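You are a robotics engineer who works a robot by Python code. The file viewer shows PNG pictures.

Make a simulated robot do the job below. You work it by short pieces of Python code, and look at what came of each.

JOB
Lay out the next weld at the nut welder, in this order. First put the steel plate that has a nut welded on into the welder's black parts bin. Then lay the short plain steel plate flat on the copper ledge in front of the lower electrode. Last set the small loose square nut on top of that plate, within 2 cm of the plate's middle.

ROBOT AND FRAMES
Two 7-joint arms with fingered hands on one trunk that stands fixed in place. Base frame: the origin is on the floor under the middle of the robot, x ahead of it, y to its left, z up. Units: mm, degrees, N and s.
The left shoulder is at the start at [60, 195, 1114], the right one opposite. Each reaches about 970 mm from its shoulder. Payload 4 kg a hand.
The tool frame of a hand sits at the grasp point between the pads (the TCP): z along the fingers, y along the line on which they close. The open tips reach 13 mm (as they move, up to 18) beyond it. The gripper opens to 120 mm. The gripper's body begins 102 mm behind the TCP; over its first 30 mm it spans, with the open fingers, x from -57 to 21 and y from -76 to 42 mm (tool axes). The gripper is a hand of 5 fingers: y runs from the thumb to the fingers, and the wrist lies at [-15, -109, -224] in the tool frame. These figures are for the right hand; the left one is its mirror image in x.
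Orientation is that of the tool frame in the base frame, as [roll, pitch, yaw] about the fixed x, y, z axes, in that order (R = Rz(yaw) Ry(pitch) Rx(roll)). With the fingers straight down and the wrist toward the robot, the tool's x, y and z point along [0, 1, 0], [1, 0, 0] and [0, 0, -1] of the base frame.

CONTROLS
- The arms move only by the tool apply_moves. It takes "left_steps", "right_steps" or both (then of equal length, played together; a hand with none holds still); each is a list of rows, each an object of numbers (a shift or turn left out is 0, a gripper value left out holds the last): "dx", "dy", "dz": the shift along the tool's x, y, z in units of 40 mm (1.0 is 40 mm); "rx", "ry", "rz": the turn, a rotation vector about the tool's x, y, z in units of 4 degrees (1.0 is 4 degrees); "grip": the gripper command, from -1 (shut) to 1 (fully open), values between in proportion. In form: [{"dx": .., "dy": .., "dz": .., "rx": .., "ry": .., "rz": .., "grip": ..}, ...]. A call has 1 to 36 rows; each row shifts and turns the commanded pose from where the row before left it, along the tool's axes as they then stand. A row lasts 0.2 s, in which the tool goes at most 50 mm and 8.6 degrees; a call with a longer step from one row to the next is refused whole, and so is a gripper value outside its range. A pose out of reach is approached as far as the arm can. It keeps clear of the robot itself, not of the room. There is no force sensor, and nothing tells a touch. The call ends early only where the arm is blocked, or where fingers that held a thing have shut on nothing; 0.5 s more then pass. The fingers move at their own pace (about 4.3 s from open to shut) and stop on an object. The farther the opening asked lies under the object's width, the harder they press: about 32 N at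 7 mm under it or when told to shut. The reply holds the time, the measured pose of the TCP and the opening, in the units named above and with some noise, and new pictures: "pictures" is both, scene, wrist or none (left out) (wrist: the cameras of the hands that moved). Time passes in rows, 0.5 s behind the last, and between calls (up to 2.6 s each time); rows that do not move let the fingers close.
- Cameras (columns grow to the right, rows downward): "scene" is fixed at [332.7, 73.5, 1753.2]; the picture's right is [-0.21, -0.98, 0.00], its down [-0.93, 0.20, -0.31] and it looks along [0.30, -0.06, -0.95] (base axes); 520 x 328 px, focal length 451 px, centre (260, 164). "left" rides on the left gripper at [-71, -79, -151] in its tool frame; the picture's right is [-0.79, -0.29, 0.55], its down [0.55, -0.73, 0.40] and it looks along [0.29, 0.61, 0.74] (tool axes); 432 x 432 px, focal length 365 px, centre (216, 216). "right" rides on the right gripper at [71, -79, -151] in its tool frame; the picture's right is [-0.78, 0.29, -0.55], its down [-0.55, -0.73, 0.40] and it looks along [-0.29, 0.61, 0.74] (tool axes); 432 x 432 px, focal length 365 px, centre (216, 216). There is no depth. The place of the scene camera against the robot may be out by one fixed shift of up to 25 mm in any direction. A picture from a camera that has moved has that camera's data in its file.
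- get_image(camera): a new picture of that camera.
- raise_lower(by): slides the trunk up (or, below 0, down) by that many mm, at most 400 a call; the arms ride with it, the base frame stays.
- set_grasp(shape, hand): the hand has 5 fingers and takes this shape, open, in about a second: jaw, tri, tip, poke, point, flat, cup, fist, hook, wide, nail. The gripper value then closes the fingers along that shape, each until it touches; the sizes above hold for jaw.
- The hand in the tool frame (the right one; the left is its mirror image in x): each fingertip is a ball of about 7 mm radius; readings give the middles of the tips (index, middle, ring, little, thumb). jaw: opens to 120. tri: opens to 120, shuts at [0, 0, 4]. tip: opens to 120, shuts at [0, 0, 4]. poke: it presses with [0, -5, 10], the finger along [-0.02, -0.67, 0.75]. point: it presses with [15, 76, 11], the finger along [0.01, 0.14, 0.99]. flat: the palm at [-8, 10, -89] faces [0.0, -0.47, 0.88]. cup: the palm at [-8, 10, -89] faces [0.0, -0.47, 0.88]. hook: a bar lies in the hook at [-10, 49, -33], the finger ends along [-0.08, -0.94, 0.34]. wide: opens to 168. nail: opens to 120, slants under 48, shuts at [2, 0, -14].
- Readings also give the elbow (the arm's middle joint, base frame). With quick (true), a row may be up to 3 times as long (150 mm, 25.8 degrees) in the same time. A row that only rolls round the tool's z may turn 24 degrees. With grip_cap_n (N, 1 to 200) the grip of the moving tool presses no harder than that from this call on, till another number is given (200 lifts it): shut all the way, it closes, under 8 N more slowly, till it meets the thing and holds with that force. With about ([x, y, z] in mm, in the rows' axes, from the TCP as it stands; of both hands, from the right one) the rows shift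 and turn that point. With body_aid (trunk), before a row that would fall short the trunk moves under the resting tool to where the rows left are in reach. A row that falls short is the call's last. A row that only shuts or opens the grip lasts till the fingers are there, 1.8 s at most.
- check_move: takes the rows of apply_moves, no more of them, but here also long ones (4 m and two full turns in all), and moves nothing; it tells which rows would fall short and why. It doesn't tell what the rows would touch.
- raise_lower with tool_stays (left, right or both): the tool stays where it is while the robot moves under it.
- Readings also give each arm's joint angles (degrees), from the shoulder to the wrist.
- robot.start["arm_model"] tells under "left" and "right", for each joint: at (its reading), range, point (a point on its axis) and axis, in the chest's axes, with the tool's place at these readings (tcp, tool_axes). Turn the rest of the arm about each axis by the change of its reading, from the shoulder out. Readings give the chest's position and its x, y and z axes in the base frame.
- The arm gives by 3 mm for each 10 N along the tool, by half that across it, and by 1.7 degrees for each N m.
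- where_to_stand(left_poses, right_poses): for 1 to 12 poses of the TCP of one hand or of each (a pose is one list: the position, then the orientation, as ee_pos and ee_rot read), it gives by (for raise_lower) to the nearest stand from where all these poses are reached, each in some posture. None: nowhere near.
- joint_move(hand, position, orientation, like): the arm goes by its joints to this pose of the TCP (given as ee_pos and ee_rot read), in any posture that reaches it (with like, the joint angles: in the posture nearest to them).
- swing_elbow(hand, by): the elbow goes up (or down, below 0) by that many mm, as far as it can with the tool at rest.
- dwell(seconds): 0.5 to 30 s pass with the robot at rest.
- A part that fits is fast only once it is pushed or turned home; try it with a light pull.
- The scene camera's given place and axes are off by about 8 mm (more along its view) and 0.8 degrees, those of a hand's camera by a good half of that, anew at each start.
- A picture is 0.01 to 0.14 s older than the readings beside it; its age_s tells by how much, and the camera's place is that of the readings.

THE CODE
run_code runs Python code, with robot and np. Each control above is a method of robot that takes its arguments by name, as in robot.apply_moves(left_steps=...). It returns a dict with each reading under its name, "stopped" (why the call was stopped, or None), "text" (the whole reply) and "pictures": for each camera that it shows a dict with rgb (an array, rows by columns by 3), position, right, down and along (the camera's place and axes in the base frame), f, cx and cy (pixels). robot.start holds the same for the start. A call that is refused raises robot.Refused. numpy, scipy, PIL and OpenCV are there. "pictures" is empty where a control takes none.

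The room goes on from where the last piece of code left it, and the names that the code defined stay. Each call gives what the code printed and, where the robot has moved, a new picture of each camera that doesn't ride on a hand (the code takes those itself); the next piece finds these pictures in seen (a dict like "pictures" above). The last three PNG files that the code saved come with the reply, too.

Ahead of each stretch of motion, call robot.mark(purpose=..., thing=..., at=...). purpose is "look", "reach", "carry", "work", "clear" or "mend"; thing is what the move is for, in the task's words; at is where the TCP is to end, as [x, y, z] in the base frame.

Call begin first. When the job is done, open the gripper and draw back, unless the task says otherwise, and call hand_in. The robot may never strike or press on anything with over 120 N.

Request:
begin()

```text
The code runs in /workdir/runs/start0.
time_s: 0.0
left_ee_pos: [497.0, 206.2, 1208.9]
left_ee_rot: [-179.8, 0.1, 90.0]
left_opening: 119.8
left_shape: jaw
left_fingertips: [[-5.9, 66.7, 5.3], [11.0, 66.8, 5.3], [27.4, 67.6, 0.1], [42.5, 69.0, -17.7], [-0.1, -67.3, 2.3]]
left_joint angles: [-10.1, -10.2, 11.4, 119.6, -38.3, 46.2, 36.2]
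left_elbow: [30.8, 313.7, 1445.4]
right_ee_pos: [667.4, -224.4, 1161.8]
right_ee_rot: [-179.9, 0.0, 90.0]
right_opening: 119.8
right_shape: jaw
right_fingertips: [[5.7, 67.4, 5.3], [-10.6, 67.5, 4.6], [-28.1, 67.9, 0.6], [-43.3, 68.9, -16.9], [-0.1, -66.3, 1.2]]
right_joint angles: [-3.5, 16.8, 9.8, 94.7, -41.9, 41.0, 30.9]
right_elbow: [197.1, -290.9, 1424.5]
trunk travel left (down, up): [-536.0, 54.0]
chest position: [1.8, -0.8, 1113.9]
chest axes: [[1.0, 0.0, -0.0015], [0.0, 1.0, 0.0], [0.0015, 0.0, 1.0]]
at 0 s; pictures: scene
```

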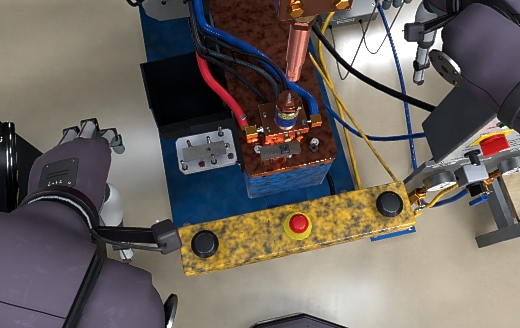

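```python
from PIL import Image
import json
print(robot.start.keys())
print(robot.start['arm_model'])
P={}
for c in ['scene','left','right']:
    r=robot.get_image(camera=c)
    p=r['pictures'][c]; P[c]=p
    print(c,{k:v for k,v in p.items() if k!='rgb'})
    Image.fromarray(p['rgb']).resize((p['rgb'].shape[1]*(3 if c=='scene' else 2),p['rgb'].shape[0]*(3 if c=='scene' else 2)),Image.BICUBIC).save(c+'.png')
```

```text
dict_keys(['stopped', 'text', 'time_s', 'left_ee_pos', 'left_ee_rot', 'left_opening', 'left_shape', 'left_fingertips', 'left_joint angles', 'left_elbow', 'right_ee_pos', 'right_ee_rot', 'right_opening', 'right_shape', 'right_fingertips', 'right_joint angles', 'right_elbow', 'trunk travel left (down, up)', 'chest position', 'chest axes', 'pictures', 'arm_model'])
{'left': {'at': [-10.11, -10.18, 11.36, 119.63, -38.3, 46.19, 36.21], 'range': [[-129.0, 129.0], [-84.0, 118.0], [-147.0, 147.0], [2.0, 147.0], [-164.0, 164.0], [-115.0, 115.0], [-172.0, 172.0]], 'point': [[58.6, 137.6, -155.7], [58.4, 194.6, 0.4], [39.8, 233.4, 96.9], [31.1, 313.2, 333.1], [142.2, 271.7, 345.7], [384.9, 221.5, 320.5], [427.2, 221.5, 264.7]], 'axis': [[-0.0014, 0.3429, 0.9394], [0.1761, 0.9248, -0.3373], [0.1753, -0.3666, -0.9137], [0.3634, 0.8866, -0.2861], [-0.882, 0.4263, 0.2009], [0.4711, 0.807, 0.3562], [-0.6032, 0.0001, 0.7976]], 'slides': [False, False, False, False, False, False, False], 'tcp': [494.0, 206.5, 97.0], 'tool_axes': [[0.0, 1.0, -0.0002], [1.0, 0.0, 0.0018], [0.0018, -0.0002, -1.0]]}, 'right': {'at': [-3.53, 16.82, 9.82, 94.72, -41.9, 41.01, 30.89], 'range': [[-129.0, 129.0], [-84.0, 118.0], [-147.0, 147.0], [2.0, 147.0], [-164.0, 164.0], [-115.0, 115.0], [-172.0, 172.0]], 'point': [[58.6, -137.7, -155.7], [58.4, -194.6, 0.4], [88.8, -227.6, 96.1], [194.7, -292.6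, 312.4], [310.8, -265.2, 316.1], [554.9, -239.9, 273.2], [597.1, -239.9, 217.4]], 'axis': [[0.0014, 0.3429, -0.9394], [-0.0621, 0.9376, 0.3422], [0.2875, -0.3115, 0.9057], [-0.2243, 0.8975, 0.3798], [0.9044, 0.3369, -0.262], [-0.4094, 0.8582, -0.3097], [0.6034, 0.0, -0.7975]], 'slides': [False, False, False, False, False, False, False], 'tcp': [663.9, -224.8, 49.7], 'tool_axes': [[0.0, 1.0, 0.0001], [1.0, 0.0, 0.0019], [0.0019, 0.0001, -1.0]]}}
scene {'position': array([ 332.7,   73.5, 1753.2]), 'right': array([-0.2092, -0.9779,  0.    ]), 'down': array([-0.9302,  0.199 , -0.3083]), 'along': array([ 0.3015, -0.0645, -0.9513]), 'f': 450.6, 'cx': 260.0, 'cy': 164.0, 'age_s': 0.083}
left {'position': array([ 419.8,  136. , 1359.1]), 'right': array([-0.291 , -0.7843, -0.548 ]), 'down': array([-0.7357,  0.5496, -0.3959]), 'along': array([ 0.6116,  0.2879, -0.7369]), 'f': 365.4, 'cx': 216.0, 'cy': 216.0, 'age_s': 0.032}
right {'position': array([ 588.2, -153.5, 1311.4]), 'right': array([ 0.2904, -0.7851,  0.5471]), 'down': array([-0.7357, -0.5488, -0.397 ]), 'along': array([ 0.6119, -0.2872, -0.737 ]), 'f': 365.4, 'cx': 216.0, 'cy': 216.0, 'age_s': 0.052}
at 0 s; pictures: scene.png, left.png, right.png
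```

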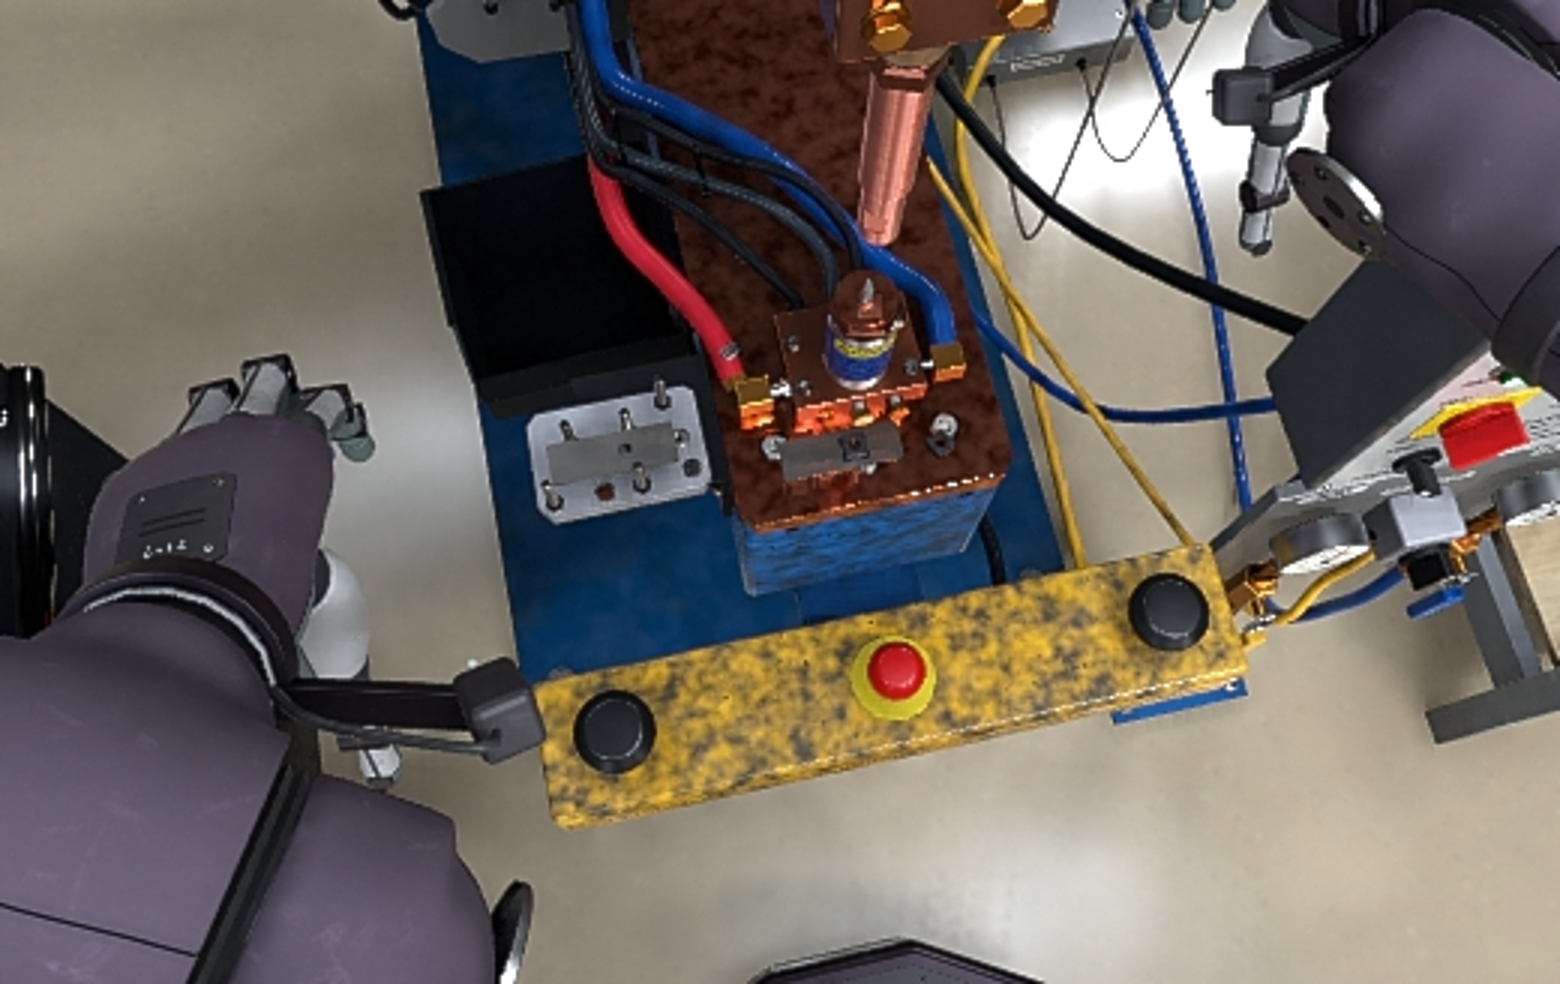

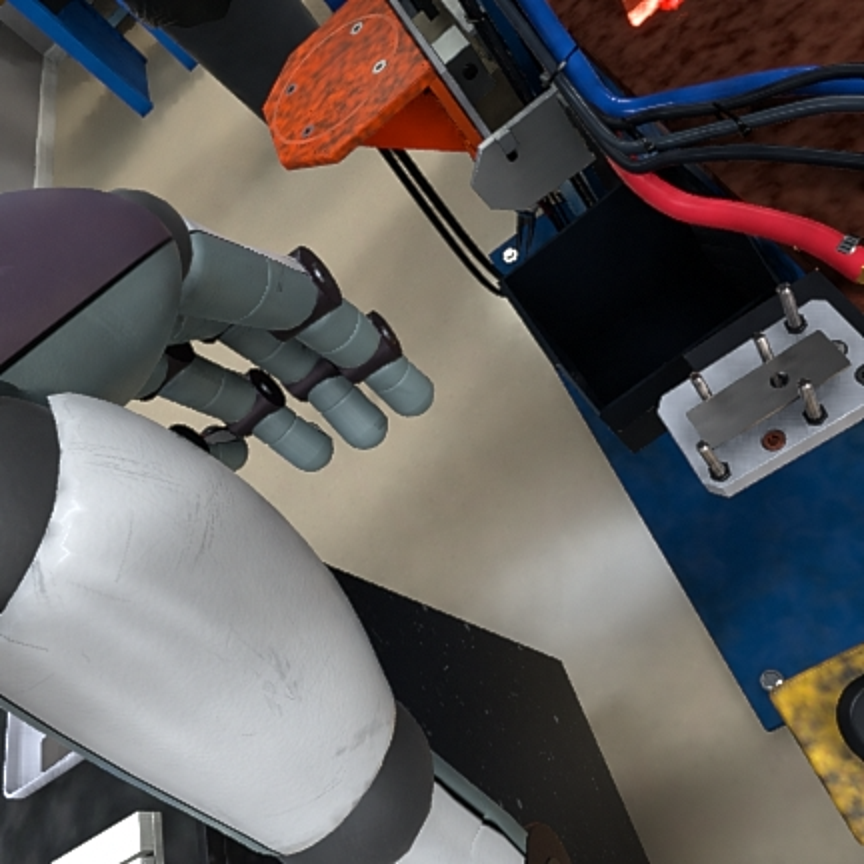

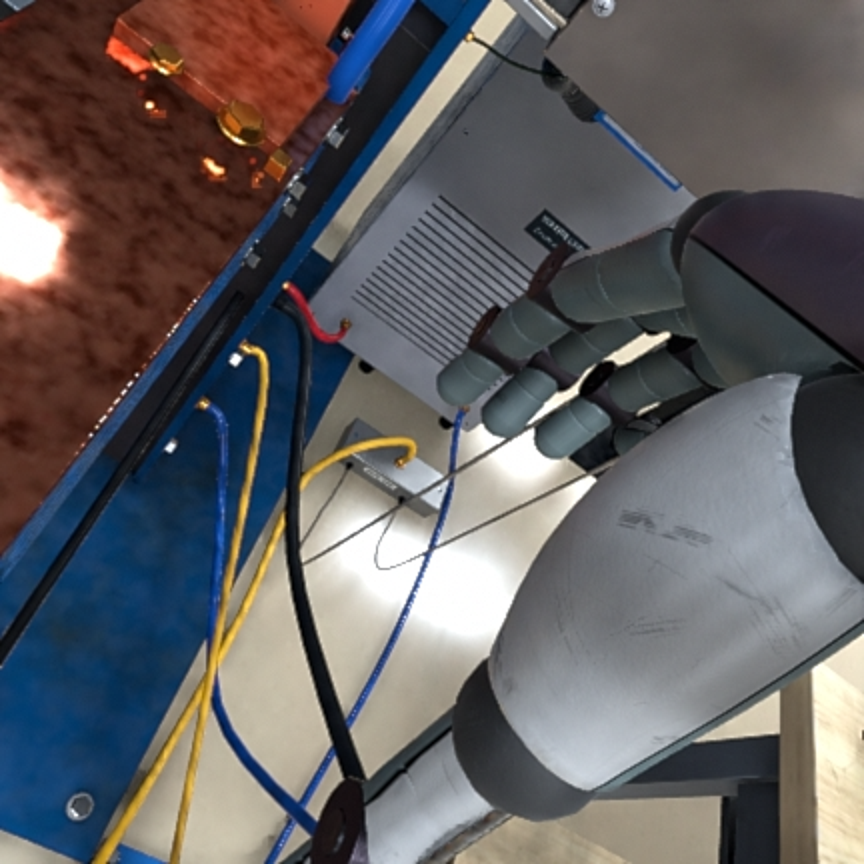

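```python
import cv2
def grab(c,n=8):
    ims=[];
    for i in range(n):
        p=robot.get_image(camera=c)['pictures'][c]; ims.append(p['rgb'].astype(float))
    p=dict(p); p['rgb']=np.mean(ims,0); return p
def crop(p,x0,y0,x1,y1,s,name,gamma=1.0,grid=10):
    im=np.clip(255*(p['rgb']/255.)**gamma,0,255).astype(np.uint8)
    im=np.array(Image.fromarray(im[y0:y1,x0:x1]).resize(((x1-x0)*s,(y1-y0)*s),Image.LANCZOS))
    if grid:
        for x in range((x0//grid+1)*grid,x1,grid):
            X=int((x-x0+.5)*s); cv2.line(im,(X,0),(X,8),(0,255,0),1); cv2.putText(im,str(x),(X-12,20),0,0.4,(0,255,0),1)
        for y in range((y0//grid+1)*grid,y1,grid):
            Y=int((y-y0+.5)*s); cv2.line(im,(0,Y),(8,Y),(0,255,0),1); cv2.putText(im,str(y),(10,Y+4),0,0.4,(0,255,0),1)
    Image.fromarray(im).save(name)
S0=grab('scene',12); L0=grab('left',12); R0=grab('right',4)
crop(S0,235,80,345,200,9,'a.png',0.7)
crop(S0,130,40,250,185,7,'b.png',0.55)
crop(L0,240,70,432,260,5,'c.png',0.55)
print(robot.get_image(camera='scene')['text'])
```

```text
taken
at 0 s; pictures: a.png, b.png, c.png
```

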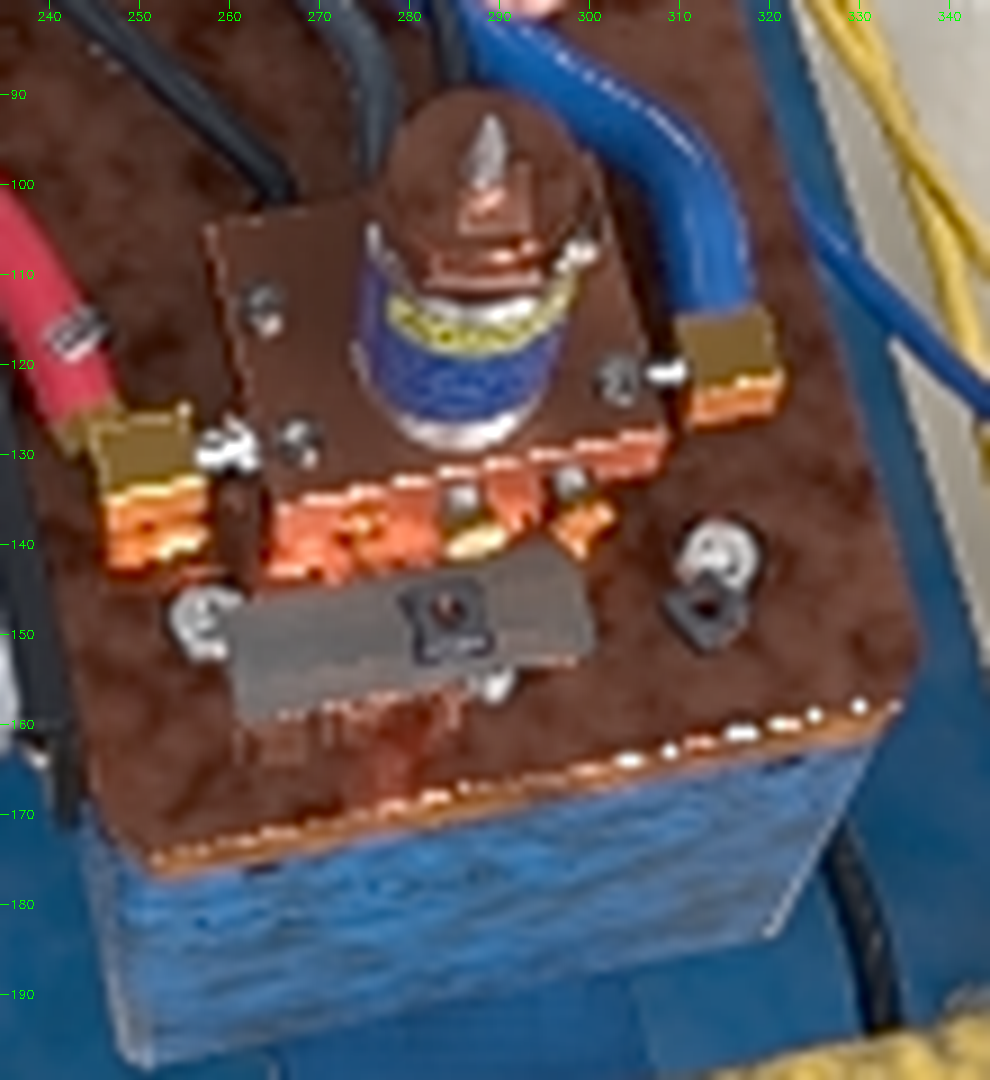

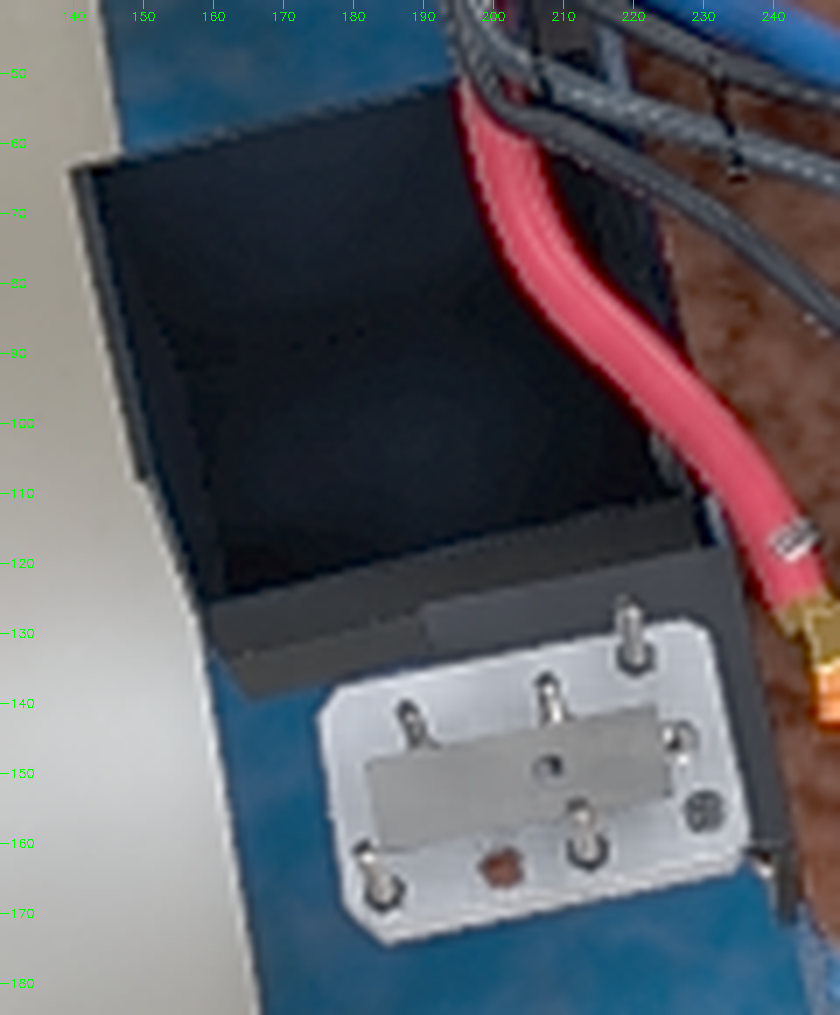

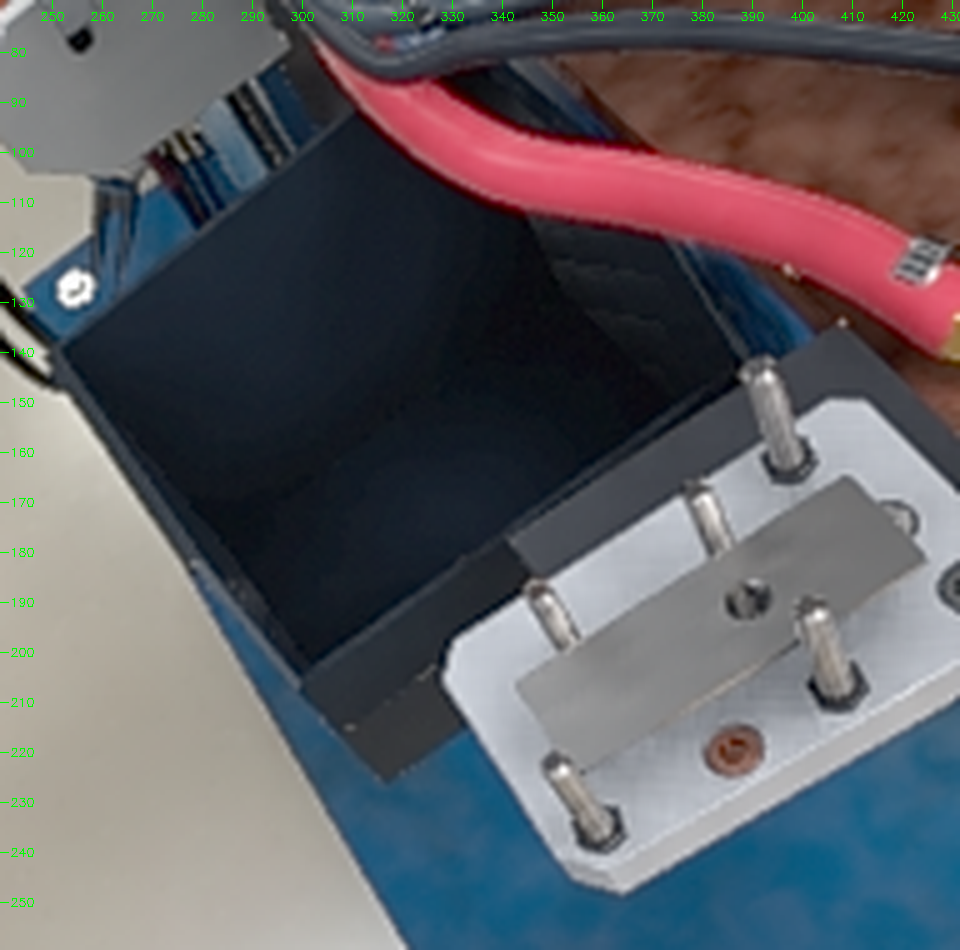

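```python
np.set_printoptions(precision=1,suppress=True)
def ray(p,u,v):
    d=np.array(p['along'])+np.array(p['right'])*(u-p['cx'])/p['f']+np.array(p['down'])*(v-p['cy'])/p['f']
    return np.array(p['position'],float),d/np.linalg.norm(d)
def tri(*obs):
    A=np.zeros((3,3));b=np.zeros(3);rs=[]
    for p,u,v in obs:
        o,d=ray(p,u,v);M=np.eye(3)-np.outer(d,d);A+=M;b+=M@o;rs.append((o,M))
    X=np.linalg.solve(A,b);return X,[float(np.round(np.linalg.norm(M@(X-o)),1)) for o,M in rs]
def onz(p,u,v,z):
    o,d=ray(p,u,v);return o+d*(z-o[2])/d[2]
def proj(p,X):
    d=np.array(X,float)-p['position'];z=d@p['along']
    return np.stack([p['cx']+p['f']*(d@p['right'])/z,p['cy']+p['f']*(d@p['down'])/z],-1)
pts={'hole':((207.8,149.1),(389,189.3)),'FR':((223.5,140.5),(408.8,164.3)),'NR':((225.8,153),(425,181.3)),'FL':((181.7,148.5),(342.5,206.5)),'NL':((183.5,161.5),(356,224.5)),
'cu':((201.2,163.5),(386.2,219.5)),'binFL':((139.5,64),(249,139.5)),'binNL':((158.5,126),(300,205)),'binNLb':((165,139),(317,225.5)),
'pinFRtop':((219.3,126),(391.3,143.5)),'pinFRbase':((220.3,133),(397.5,161.3)),'pinFM':((207.7,137),(378.8,167.2)),'pinFL':((187.7,141),(347.2,187.3)),'pinNL':((181.8,161),(350.8,222.3)),'pinNLb':((184.2,166.5),(359.3,235)),'pinNM':((212.4,155),(402,191)),'pinNMb':((213.5,160.7),(407,206.3)),
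'shelfFL':((190.3,125.8),(341,177.3)),'shelfFR':((233.8,117.3),(408.5,134)),'clamp':((243,116.3),(424,121.5)),'yelFL':((177.5,229),(385.5,346))}
for k,(a,b) in pts.items():
    print(k,*tri((S0,*a),(L0,*b)))
```

```text
hole [ 593.8  100.6 1050.1] [6.5, 6.5]
FR [ 605.4   73.4 1046.8] [5.3, 5.3]
NR [ 580.2   74.2 1053.3] [5.2, 5.2]
FL [ 610.2  142.5 1037.2] [6.9, 6.9]
NL [ 580.9  141.8 1050.6] [7.4, 7.4]
cu [ 575.   116.7 1040.5] [6.0, 6.0]
binFL [831.5 200.8 969.7] [8.3, 8.3]
binNL [714.  190.6 921.7] [8.0, 8.0]
binNLb [714.1 192.2 848.7] [8.1, 8.1]
pinFRtop [ 629.2   74.6 1054.4] [6.0, 6.0]
pinFRbase [ 627.5   75.5 1026.4] [6.4, 6.4]
pinFM [ 612.    96.6 1059.5] [6.1, 6.1]
pinFL [ 613.5  129.1 1056.6] [6.7, 6.7]
pinNL [ 580.2  143.9 1058.9] [6.6, 6.6]
pinNLb [ 577.6  144.2 1035.6] [6.9, 6.9]
pinNM [ 576.3   95.3 1067.4] [5.6, 5.6]
pinNMb [ 574.6   96.4 1042.9] [5.8, 5.8]
shelfFL [667.5 125.3 994.6] [6.3, 6.3]
shelfFR [ 660.2   46.3 1006.8] [6.6, 6.6]
clamp [ 653.7   31.1 1019.1] [5.8, 5.8]
yelFL [ 452.8  155.7 1178.2] [1.4, 1.4]
at 0 s; pictures: none, as the robot has not moved
```

```python
from scipy.spatial.transform import Rotation as Rot
def RT(r,h):
    return Rot.from_euler('xyz',r[h+'_ee_rot'],degrees=True).as_matrix(),np.array(r[h+'_ee_pos'],float)
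def tips(r,h):
    R,t=RT(r,h);return np.array(r[h+'_fingertips'])@R.T+t
def cropim(p,x0,y0,x1,y1,s,gamma=0.7,grid=10,marks=(),circ=()):
    im=np.clip(255*(p['rgb']/255.)**gamma,0,255).astype(np.uint8)
    im=np.array(Image.fromarray(im[y0:y1,x0:x1]).resize(((x1-x0)*s,(y1-y0)*s),Image.LANCZOS))
    if grid:
        for x in range((x0//grid+1)*grid,x1,grid):
            X=int((x-x0+.5)*s); cv2.line(im,(X,0),(X,8),(0,255,0),1); cv2.putText(im,str(x),(X-12,20),0,0.4,(0,255,0),1)
        for y in range((y0//grid+1)*grid,y1,grid):
            Y=int((y-y0+.5)*s); cv2.line(im,(0,Y),(8,Y),(0,255,0),1); cv2.putText(im,str(y),(10,Y+4),0,0.4,(0,255,0),1)
    for u,v in marks:
        cv2.drawMarker(im,(int((u-x0+.5)*s),int((v-y0+.5)*s)),(255,0,255),cv2.MARKER_CROSS,10,1)
    for u,v,r in circ:
        cv2.circle(im,(int((u-x0+.5)*s),int((v-y0+.5)*s)),int(r*s),(255,255,0),1)
    return im
def save(im,n): Image.fromarray(im).save(n)
def balls(p,X,r=7):
    return [(*proj(p,x),r*p['f']/((x-p['position'])@p['along'])) for x in X]
st=robot.start
TL=tips(st,'left');TR=tips(st,'right')
print(proj(S0,TL),proj(S0,TR))
save(np.hstack([cropim(S0,60,110,190,280,6,circ=balls(S0,TL),marks=[proj(S0,L0['position'])]),cropim(S0,360,0,470,170,6,circ=balls(S0,TR),marks=[proj(S0,R0['position'])])]),'a.png')
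save(np.hstack([cropim(L0,90,140,240,260,5,circ=balls(L0,TL)),cropim(R0,200,140,350,260,5,circ=balls(R0,TR))]),'b.png')
```

```text
[[127.2 148.5]
 [114.2 151. ]
 [100.1 151.6]
 [ 82.9 148.1]
 [135.  251.2]] [[388.4   6. ]
 [398.4   3.8]
 [409.8   0. ]
 [422.7  -9.8]
 [419.7  78.3]]
at 0 s; pictures: a.png, b.png
```

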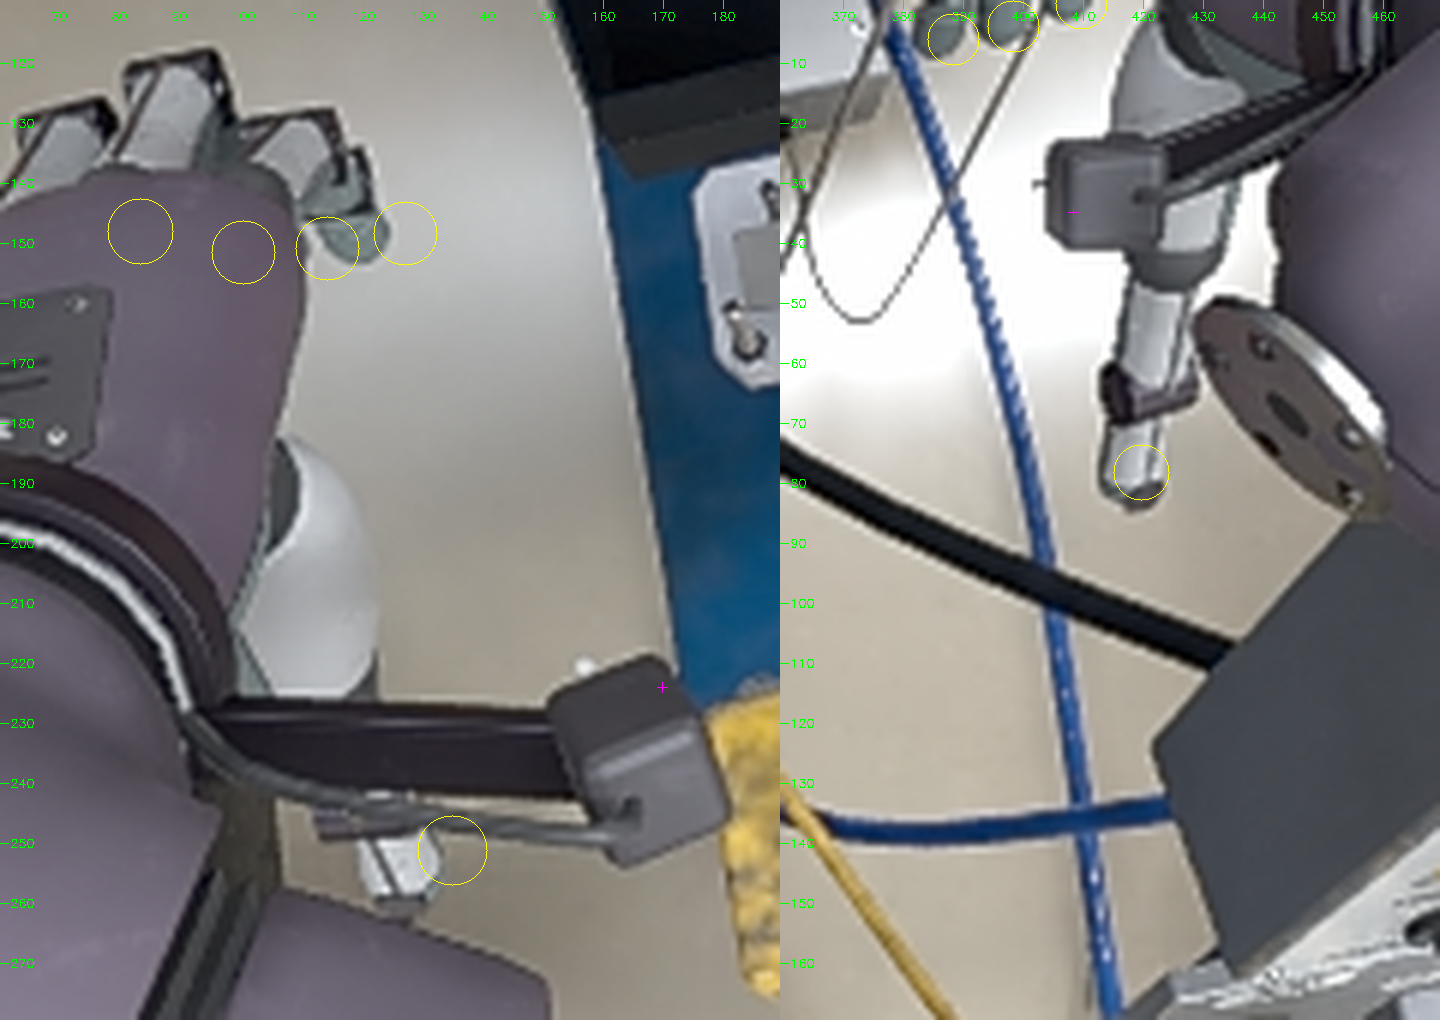

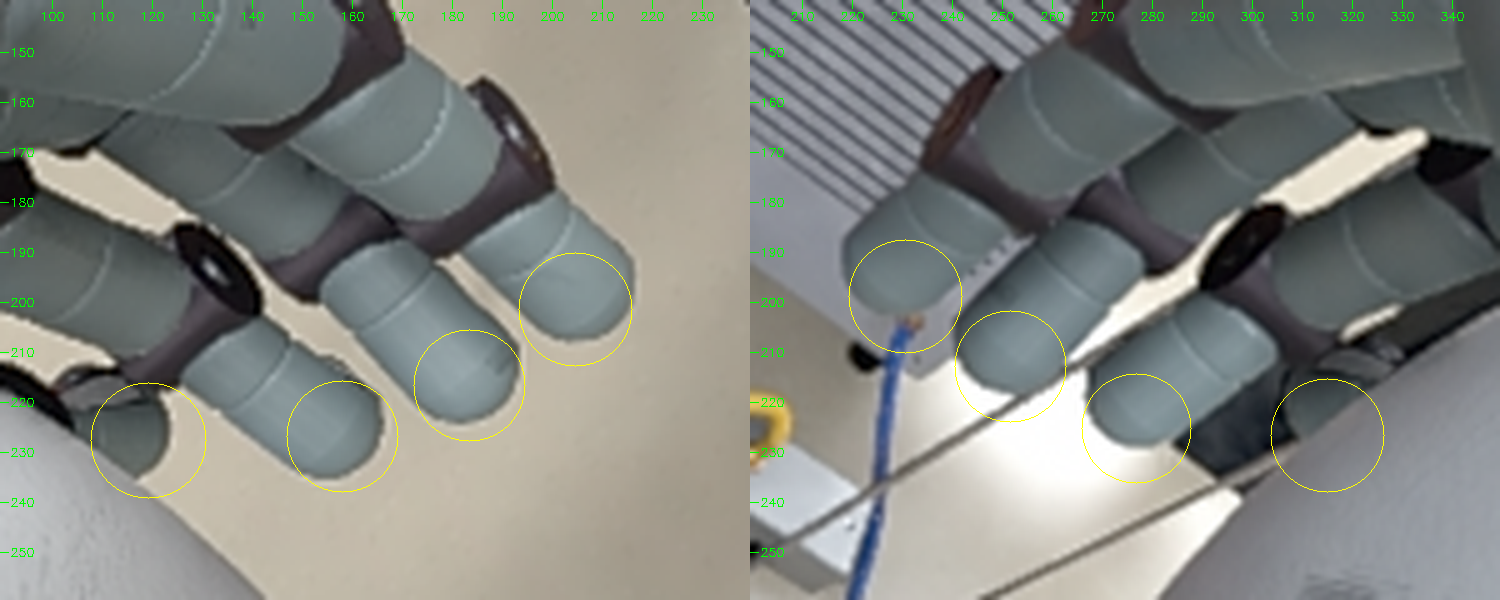

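```python
save(cropim(S0,255,0,400,100,9),'a.png')
save(cropim(R0,0,0,260,300,4,grid=20),'b.png')
save(cropim(S0,125,0,270,100,9),'c.png')
```

```text
at 0 s; pictures: a.png, b.png, c.png
```

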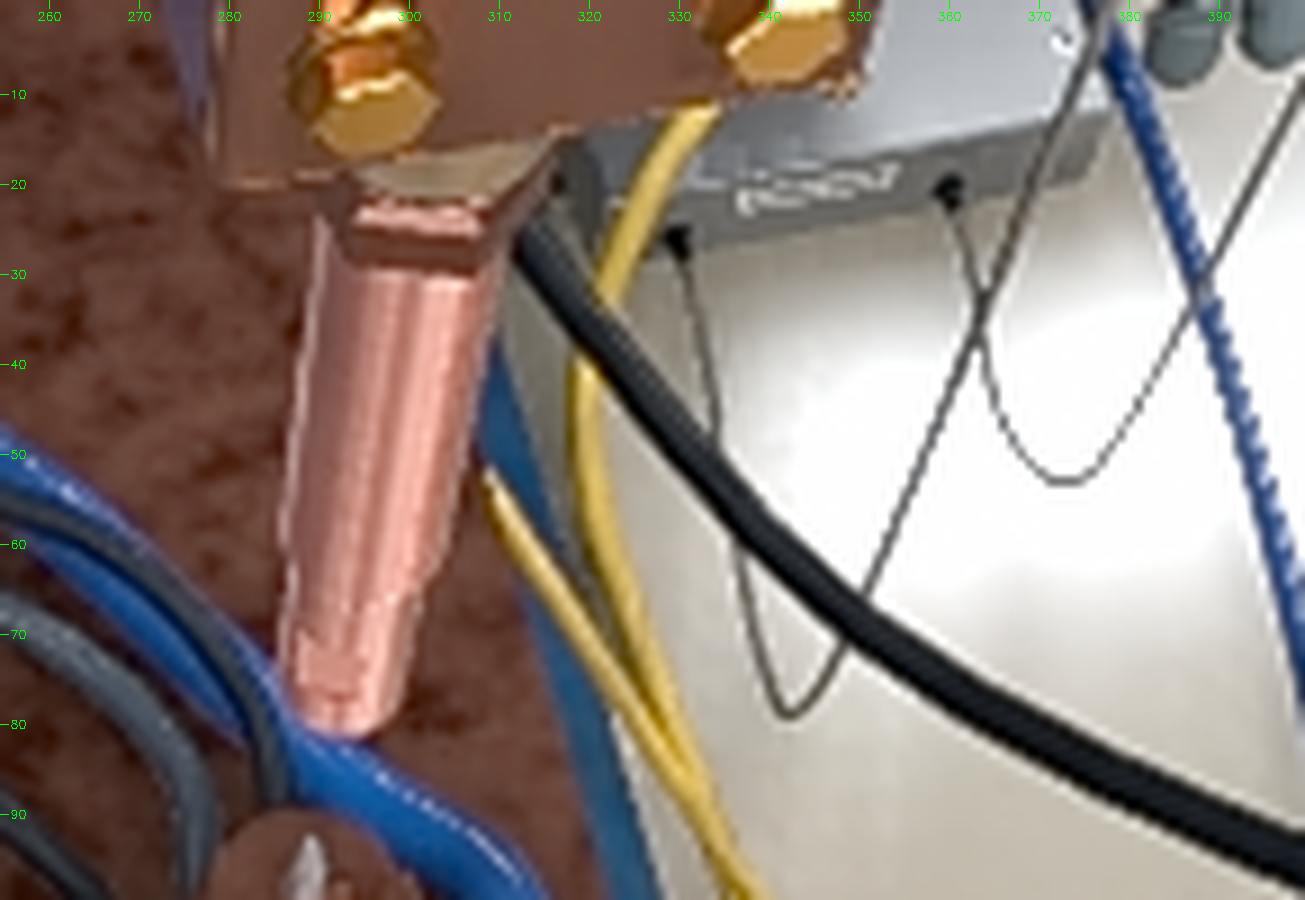

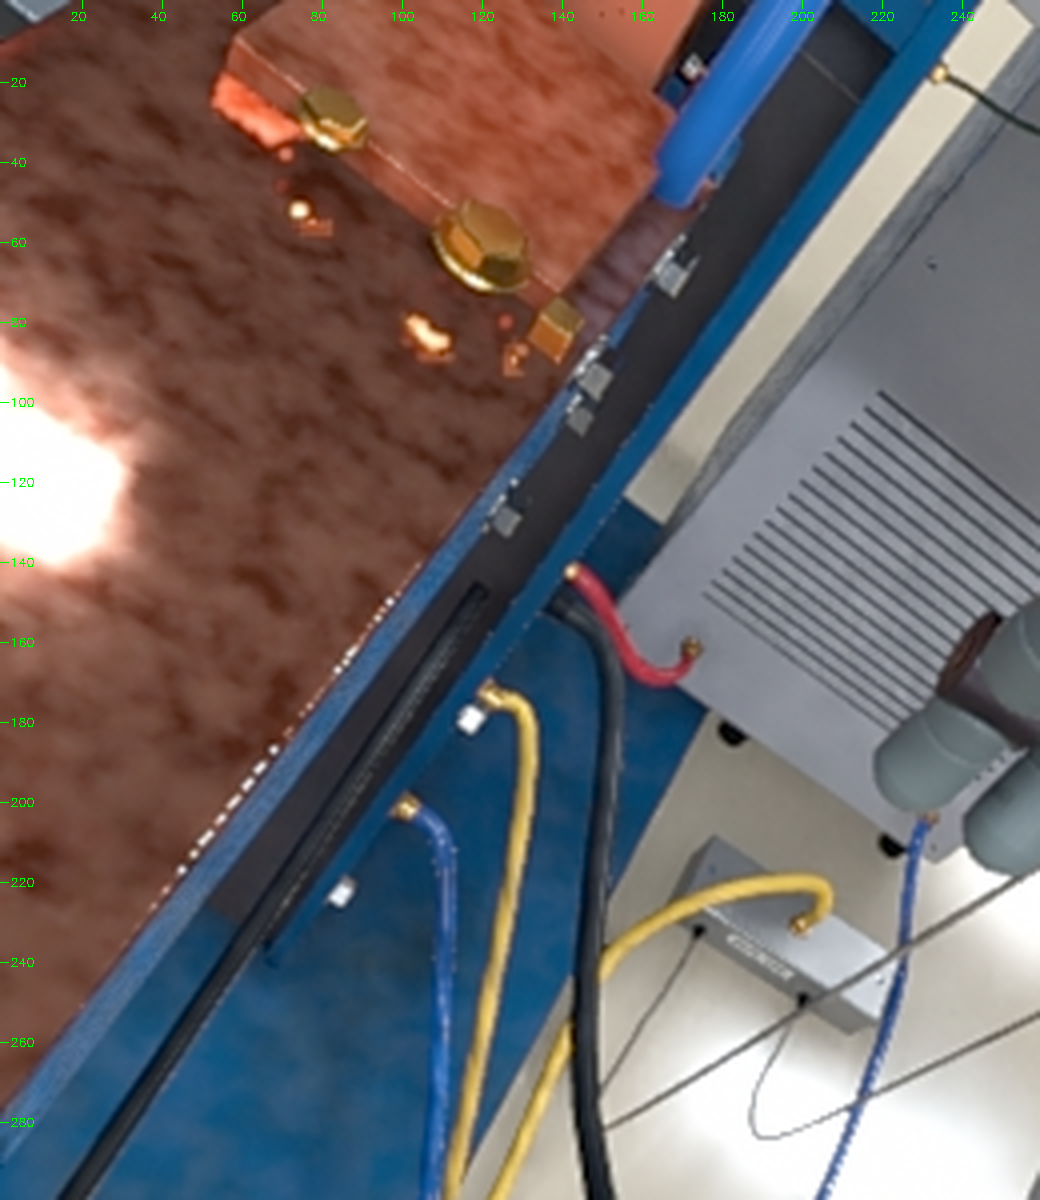

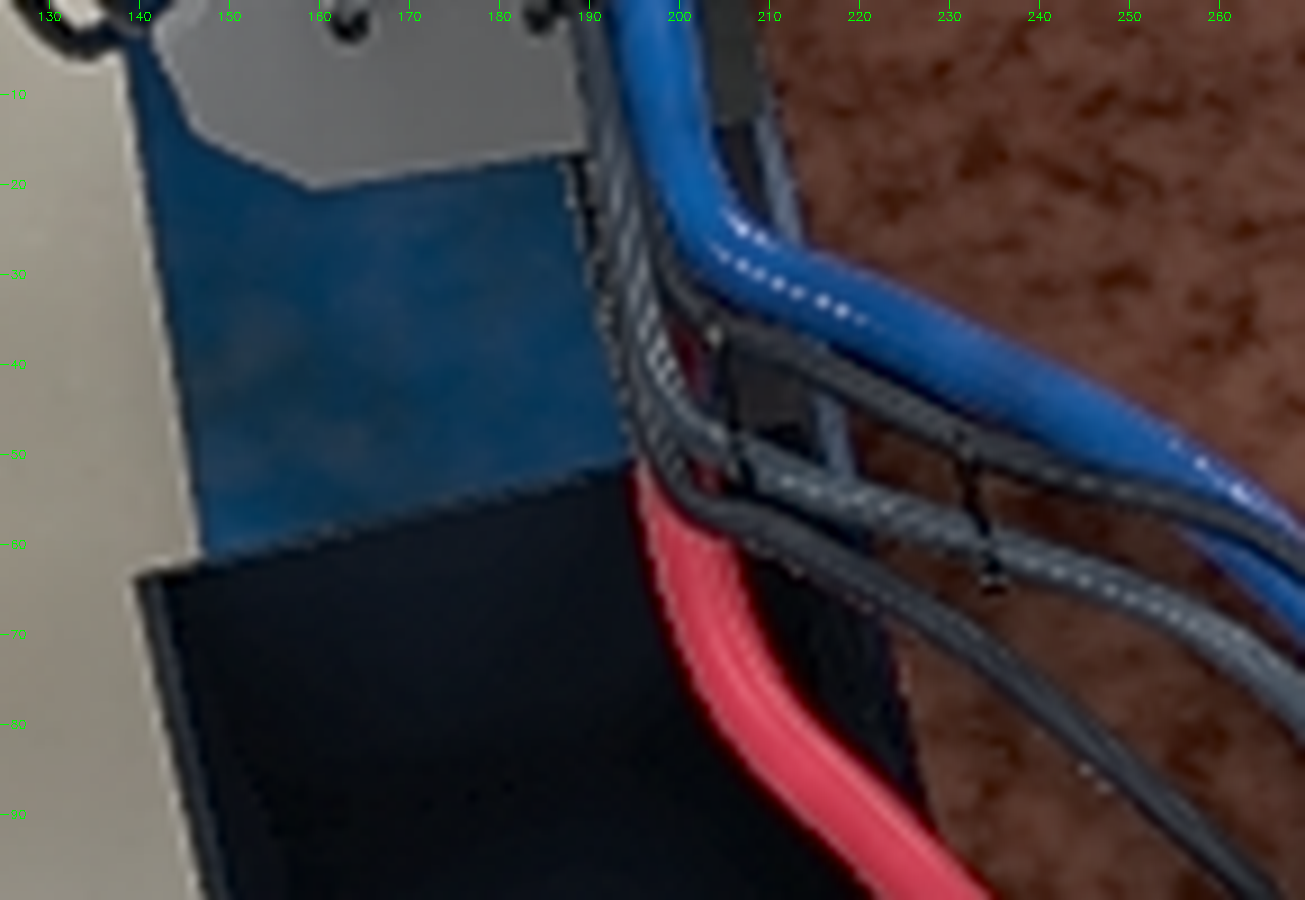

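```python
from scipy.optimize import least_squares
views={'S':('scene',S0),'L0':('left',L0),'R0':('right',R0)}
OBS={k:{'S':a,'L0':b} for k,(a,b) in pts.items() if k!='yelFL'}
OBS['g1']={'S':(329.8,26.2),'R0':(174.2,232)}
OBS['g2']={'S':(359.8,20.5),'R0':(200,249.2)}
OBS['g3']={'S':(372.6,4),'R0':(219.3,244.5)}
OBS['gp1']={'S':(159,20.8),'L0':(245,104.5)}
OBS['gp2']={'S':(163.2,2.3),'L0':(255.5,77.7)}
FIX=[('S',TL[0],(118.3,148),1.2),('S',TL[4],(126,254),2),('S',TR[0],(385.7,5),1.2),('S',TR[1],(396,3),1.2),('S',TR[4],(418,79),2),
('L0',TL[0],(204.7,196),3),('L0',TL[1],(182,213),3),('L0',TL[2],(155,224),3),('R0',TR[0],(229.5,191.5),3),('R0',TR[1],(251.5,207),3),('R0',TR[2],(277.5,218),3)]
CI={'scene':0,'left':1,'right':2}
def corr(p,c):
    B=np.array([p['right'],p['down'],p['along']]).T
    B2=B@Rot.from_rotvec(np.radians(c[3:])).as_matrix()
    q=dict(p);q['position']=p['position']+B@c[:3];q['right'],q['down'],q['along']=B2.T
    return q
def BA(extra=None,verbose=True):
    names=[k for k in OBS if len(OBS[k])>1]
    X0=[tri(*[(views[v][1],*uv) for v,uv in OBS[k].items()])[0] for k in names]
    vn=list(views)
    sig=np.array([[13,13,15,.6,.6,.6],[2.5,2.5,3.5,.35,.35,.35],[2.5,2.5,3.5,.35,.35,.35]])
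    nv=len(vn)
    def unpack(x):
        C=x[:18].reshape(3,6);D=x[18:18+6*nv].reshape(nv,6);X=x[18+6*nv:].reshape(-1,3)
        V={v:corr(views[v][1],C[CI[views[v][0]]]+D[i]) for i,v in enumerate(vn)}
        return C,D,V,dict(zip(names,X))
    def f(x):
        C,D,V,X=unpack(x)
        r=[(C/sig).ravel(),(D/np.array([.3,.3,.3,.06,.06,.06])).ravel()]
        for k in names:
            for v,uv in OBS[k].items(): r.append((proj(V[v],X[k])-uv)/(0.5 if v=='S' else 0.7))
        for v,Xf,uv,s in FIX: r.append((proj(V[v],Xf)-uv)/s)
        if extra: r.append(np.array(extra(X)))
        return np.concatenate(r)
    s=least_squares(f,np.concatenate([np.zeros(18+6*nv),np.ravel(X0)]),loss='soft_l1',f_scale=1.5)
    C,D,V,X=unpack(s.x)
    cov=np.linalg.inv(s.jac.T@s.jac);sd=np.sqrt(np.diag(cov))
    if verbose:
        with np.printoptions(precision=2): print(C,'\n',sd[:18].reshape(3,6))
        for i,k in enumerate(names):
            print(k,X[k],'sd',sd[18+6*nv+3*i:][:3],{v:round(float(np.linalg.norm(proj(V[v],X[k])-uv)),1) for v,uv in OBS[k].items()})
    return C,V,X
def ex(X):
    z=X['hole'][2]
    return [(X[k][2]-z)/1 for k in ['FR','NR','FL','NL']]+[(X[k][2]-X['pinFM'][2])/1 for k in ['pinFL','pinNL','pinNM','pinFRtop']]
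C,V,X=BA(ex)
```

```text
[[ 2.79 -2.77 11.12 -0.18  0.5  -0.44]
 [-0.41  1.97  7.43  0.05 -0.   -0.02]
 [ 0.64  3.22  0.22 -0.11 -0.16  0.05]] 
 [[3.59 3.43 2.55 0.29 0.3  0.21]
 [1.33 1.46 3.37 0.29 0.26 0.25]
 [1.41 1.56 3.41 0.29 0.26 0.35]]
hole [ 610.2   95.9 1011.1] sd [3.8 1.3 7.6] {'S': 0.4, 'L0': 0.4}
FR [ 621.3   67.4 1011.1] sd [3.9 1.2 7.6] {'S': 0.4, 'L0': 0.3}
NR [ 597.4   67.4 1011. ] sd [3.6 1.2 7.6] {'S': 0.1, 'L0': 0.1}
FL [ 621.   140.2 1011.1] sd [4.  1.6 7.6] {'S': 0.1, 'L0': 0.2}
NL [ 596.4  139.9 1011.1] sd [3.7 1.6 7.6] {'S': 0.5, 'L0': 0.5}
cu [594.6 113.  989.4] sd [ 4.6  1.4 10.5] {'S': 0.0, 'L0': 0.0}
binFL [821.5 195.4 975. ] sd [ 8.3  2.7 10.4] {'S': 0.6, 'L0': 0.9}
binNL [710.3 185.7 922.8] sd [ 7.8  2.8 13.5] {'S': 0.1, 'L0': 0.2}
binNLb [713.6 187.7 844.1] sd [10.2  3.5 19.9] {'S': 0.0, 'L0': 0.0}
pinFRtop [ 641.6   69.6 1028.1] sd [4.  1.2 7.1] {'S': 0.2, 'L0': 0.2}
pinFRbase [643.   69.6 992.1] sd [4.6 1.3 8.8] {'S': 0.3, 'L0': 0.3}
pinFM [ 626.2   92.2 1028.2] sd [3.9 1.2 7.1] {'S': 0.2, 'L0': 0.2}
pinFL [ 626.1  126.3 1028.4] sd [4.  1.4 7.2] {'S': 0.4, 'L0': 0.5}
pinNL [ 592.2  142.  1028.2] sd [3.6 1.5 7.2] {'S': 0.2, 'L0': 0.2}
pinNLb [594.6 142.8 990.6] sd [ 5.2  1.7 11.7] {'S': 0.1, 'L0': 0.1}
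pinNM [ 592.3   90.3 1028.1] sd [3.5 1.2 7.1] {'S': 0.2, 'L0': 0.2}
pinNMb [594.2  90.7 992.1] sd [4.2 1.3 9.6] {'S': 0.1, 'L0': 0.1}
shelfFL [675.9 122.3 974.9] sd [ 5.8  1.6 10.1] {'S': 0.5, 'L0': 0.6}
shelfFR [675.2  39.4 975.6] sd [5.  1.5 9. ] {'S': 0.4, 'L0': 0.5}
clamp [668.5  23.6 988.7] sd [4.6 1.4 8.2] {'S': 0.1, 'L0': 0.1}
g1 [1479.6 -517.1  -35. ] sd [ 83.2  39.  126.5] {'S': 0.0, 'R0': 0.0}
g2 [1537.7 -696.9 -122.7] sd [153.5  93.4 234.9] {'S': 0.1, 'R0': 0.3}
g3 [1521.2 -720.9   18.6] sd [140.5  90.  200.3] {'S': 0.2, 'R0': 0.4}
gp1 [979.6 159.  883.2] sd [14.   3.9 16.2] {'S': 1.5, 'L0': 13.4}
gp2 [991.2 136.1 926.2] sd [12.3  2.3 12.5] {'S': 0.0, 'L0': 0.1}
at 0 s; pictures: none, as the robot has not moved
```

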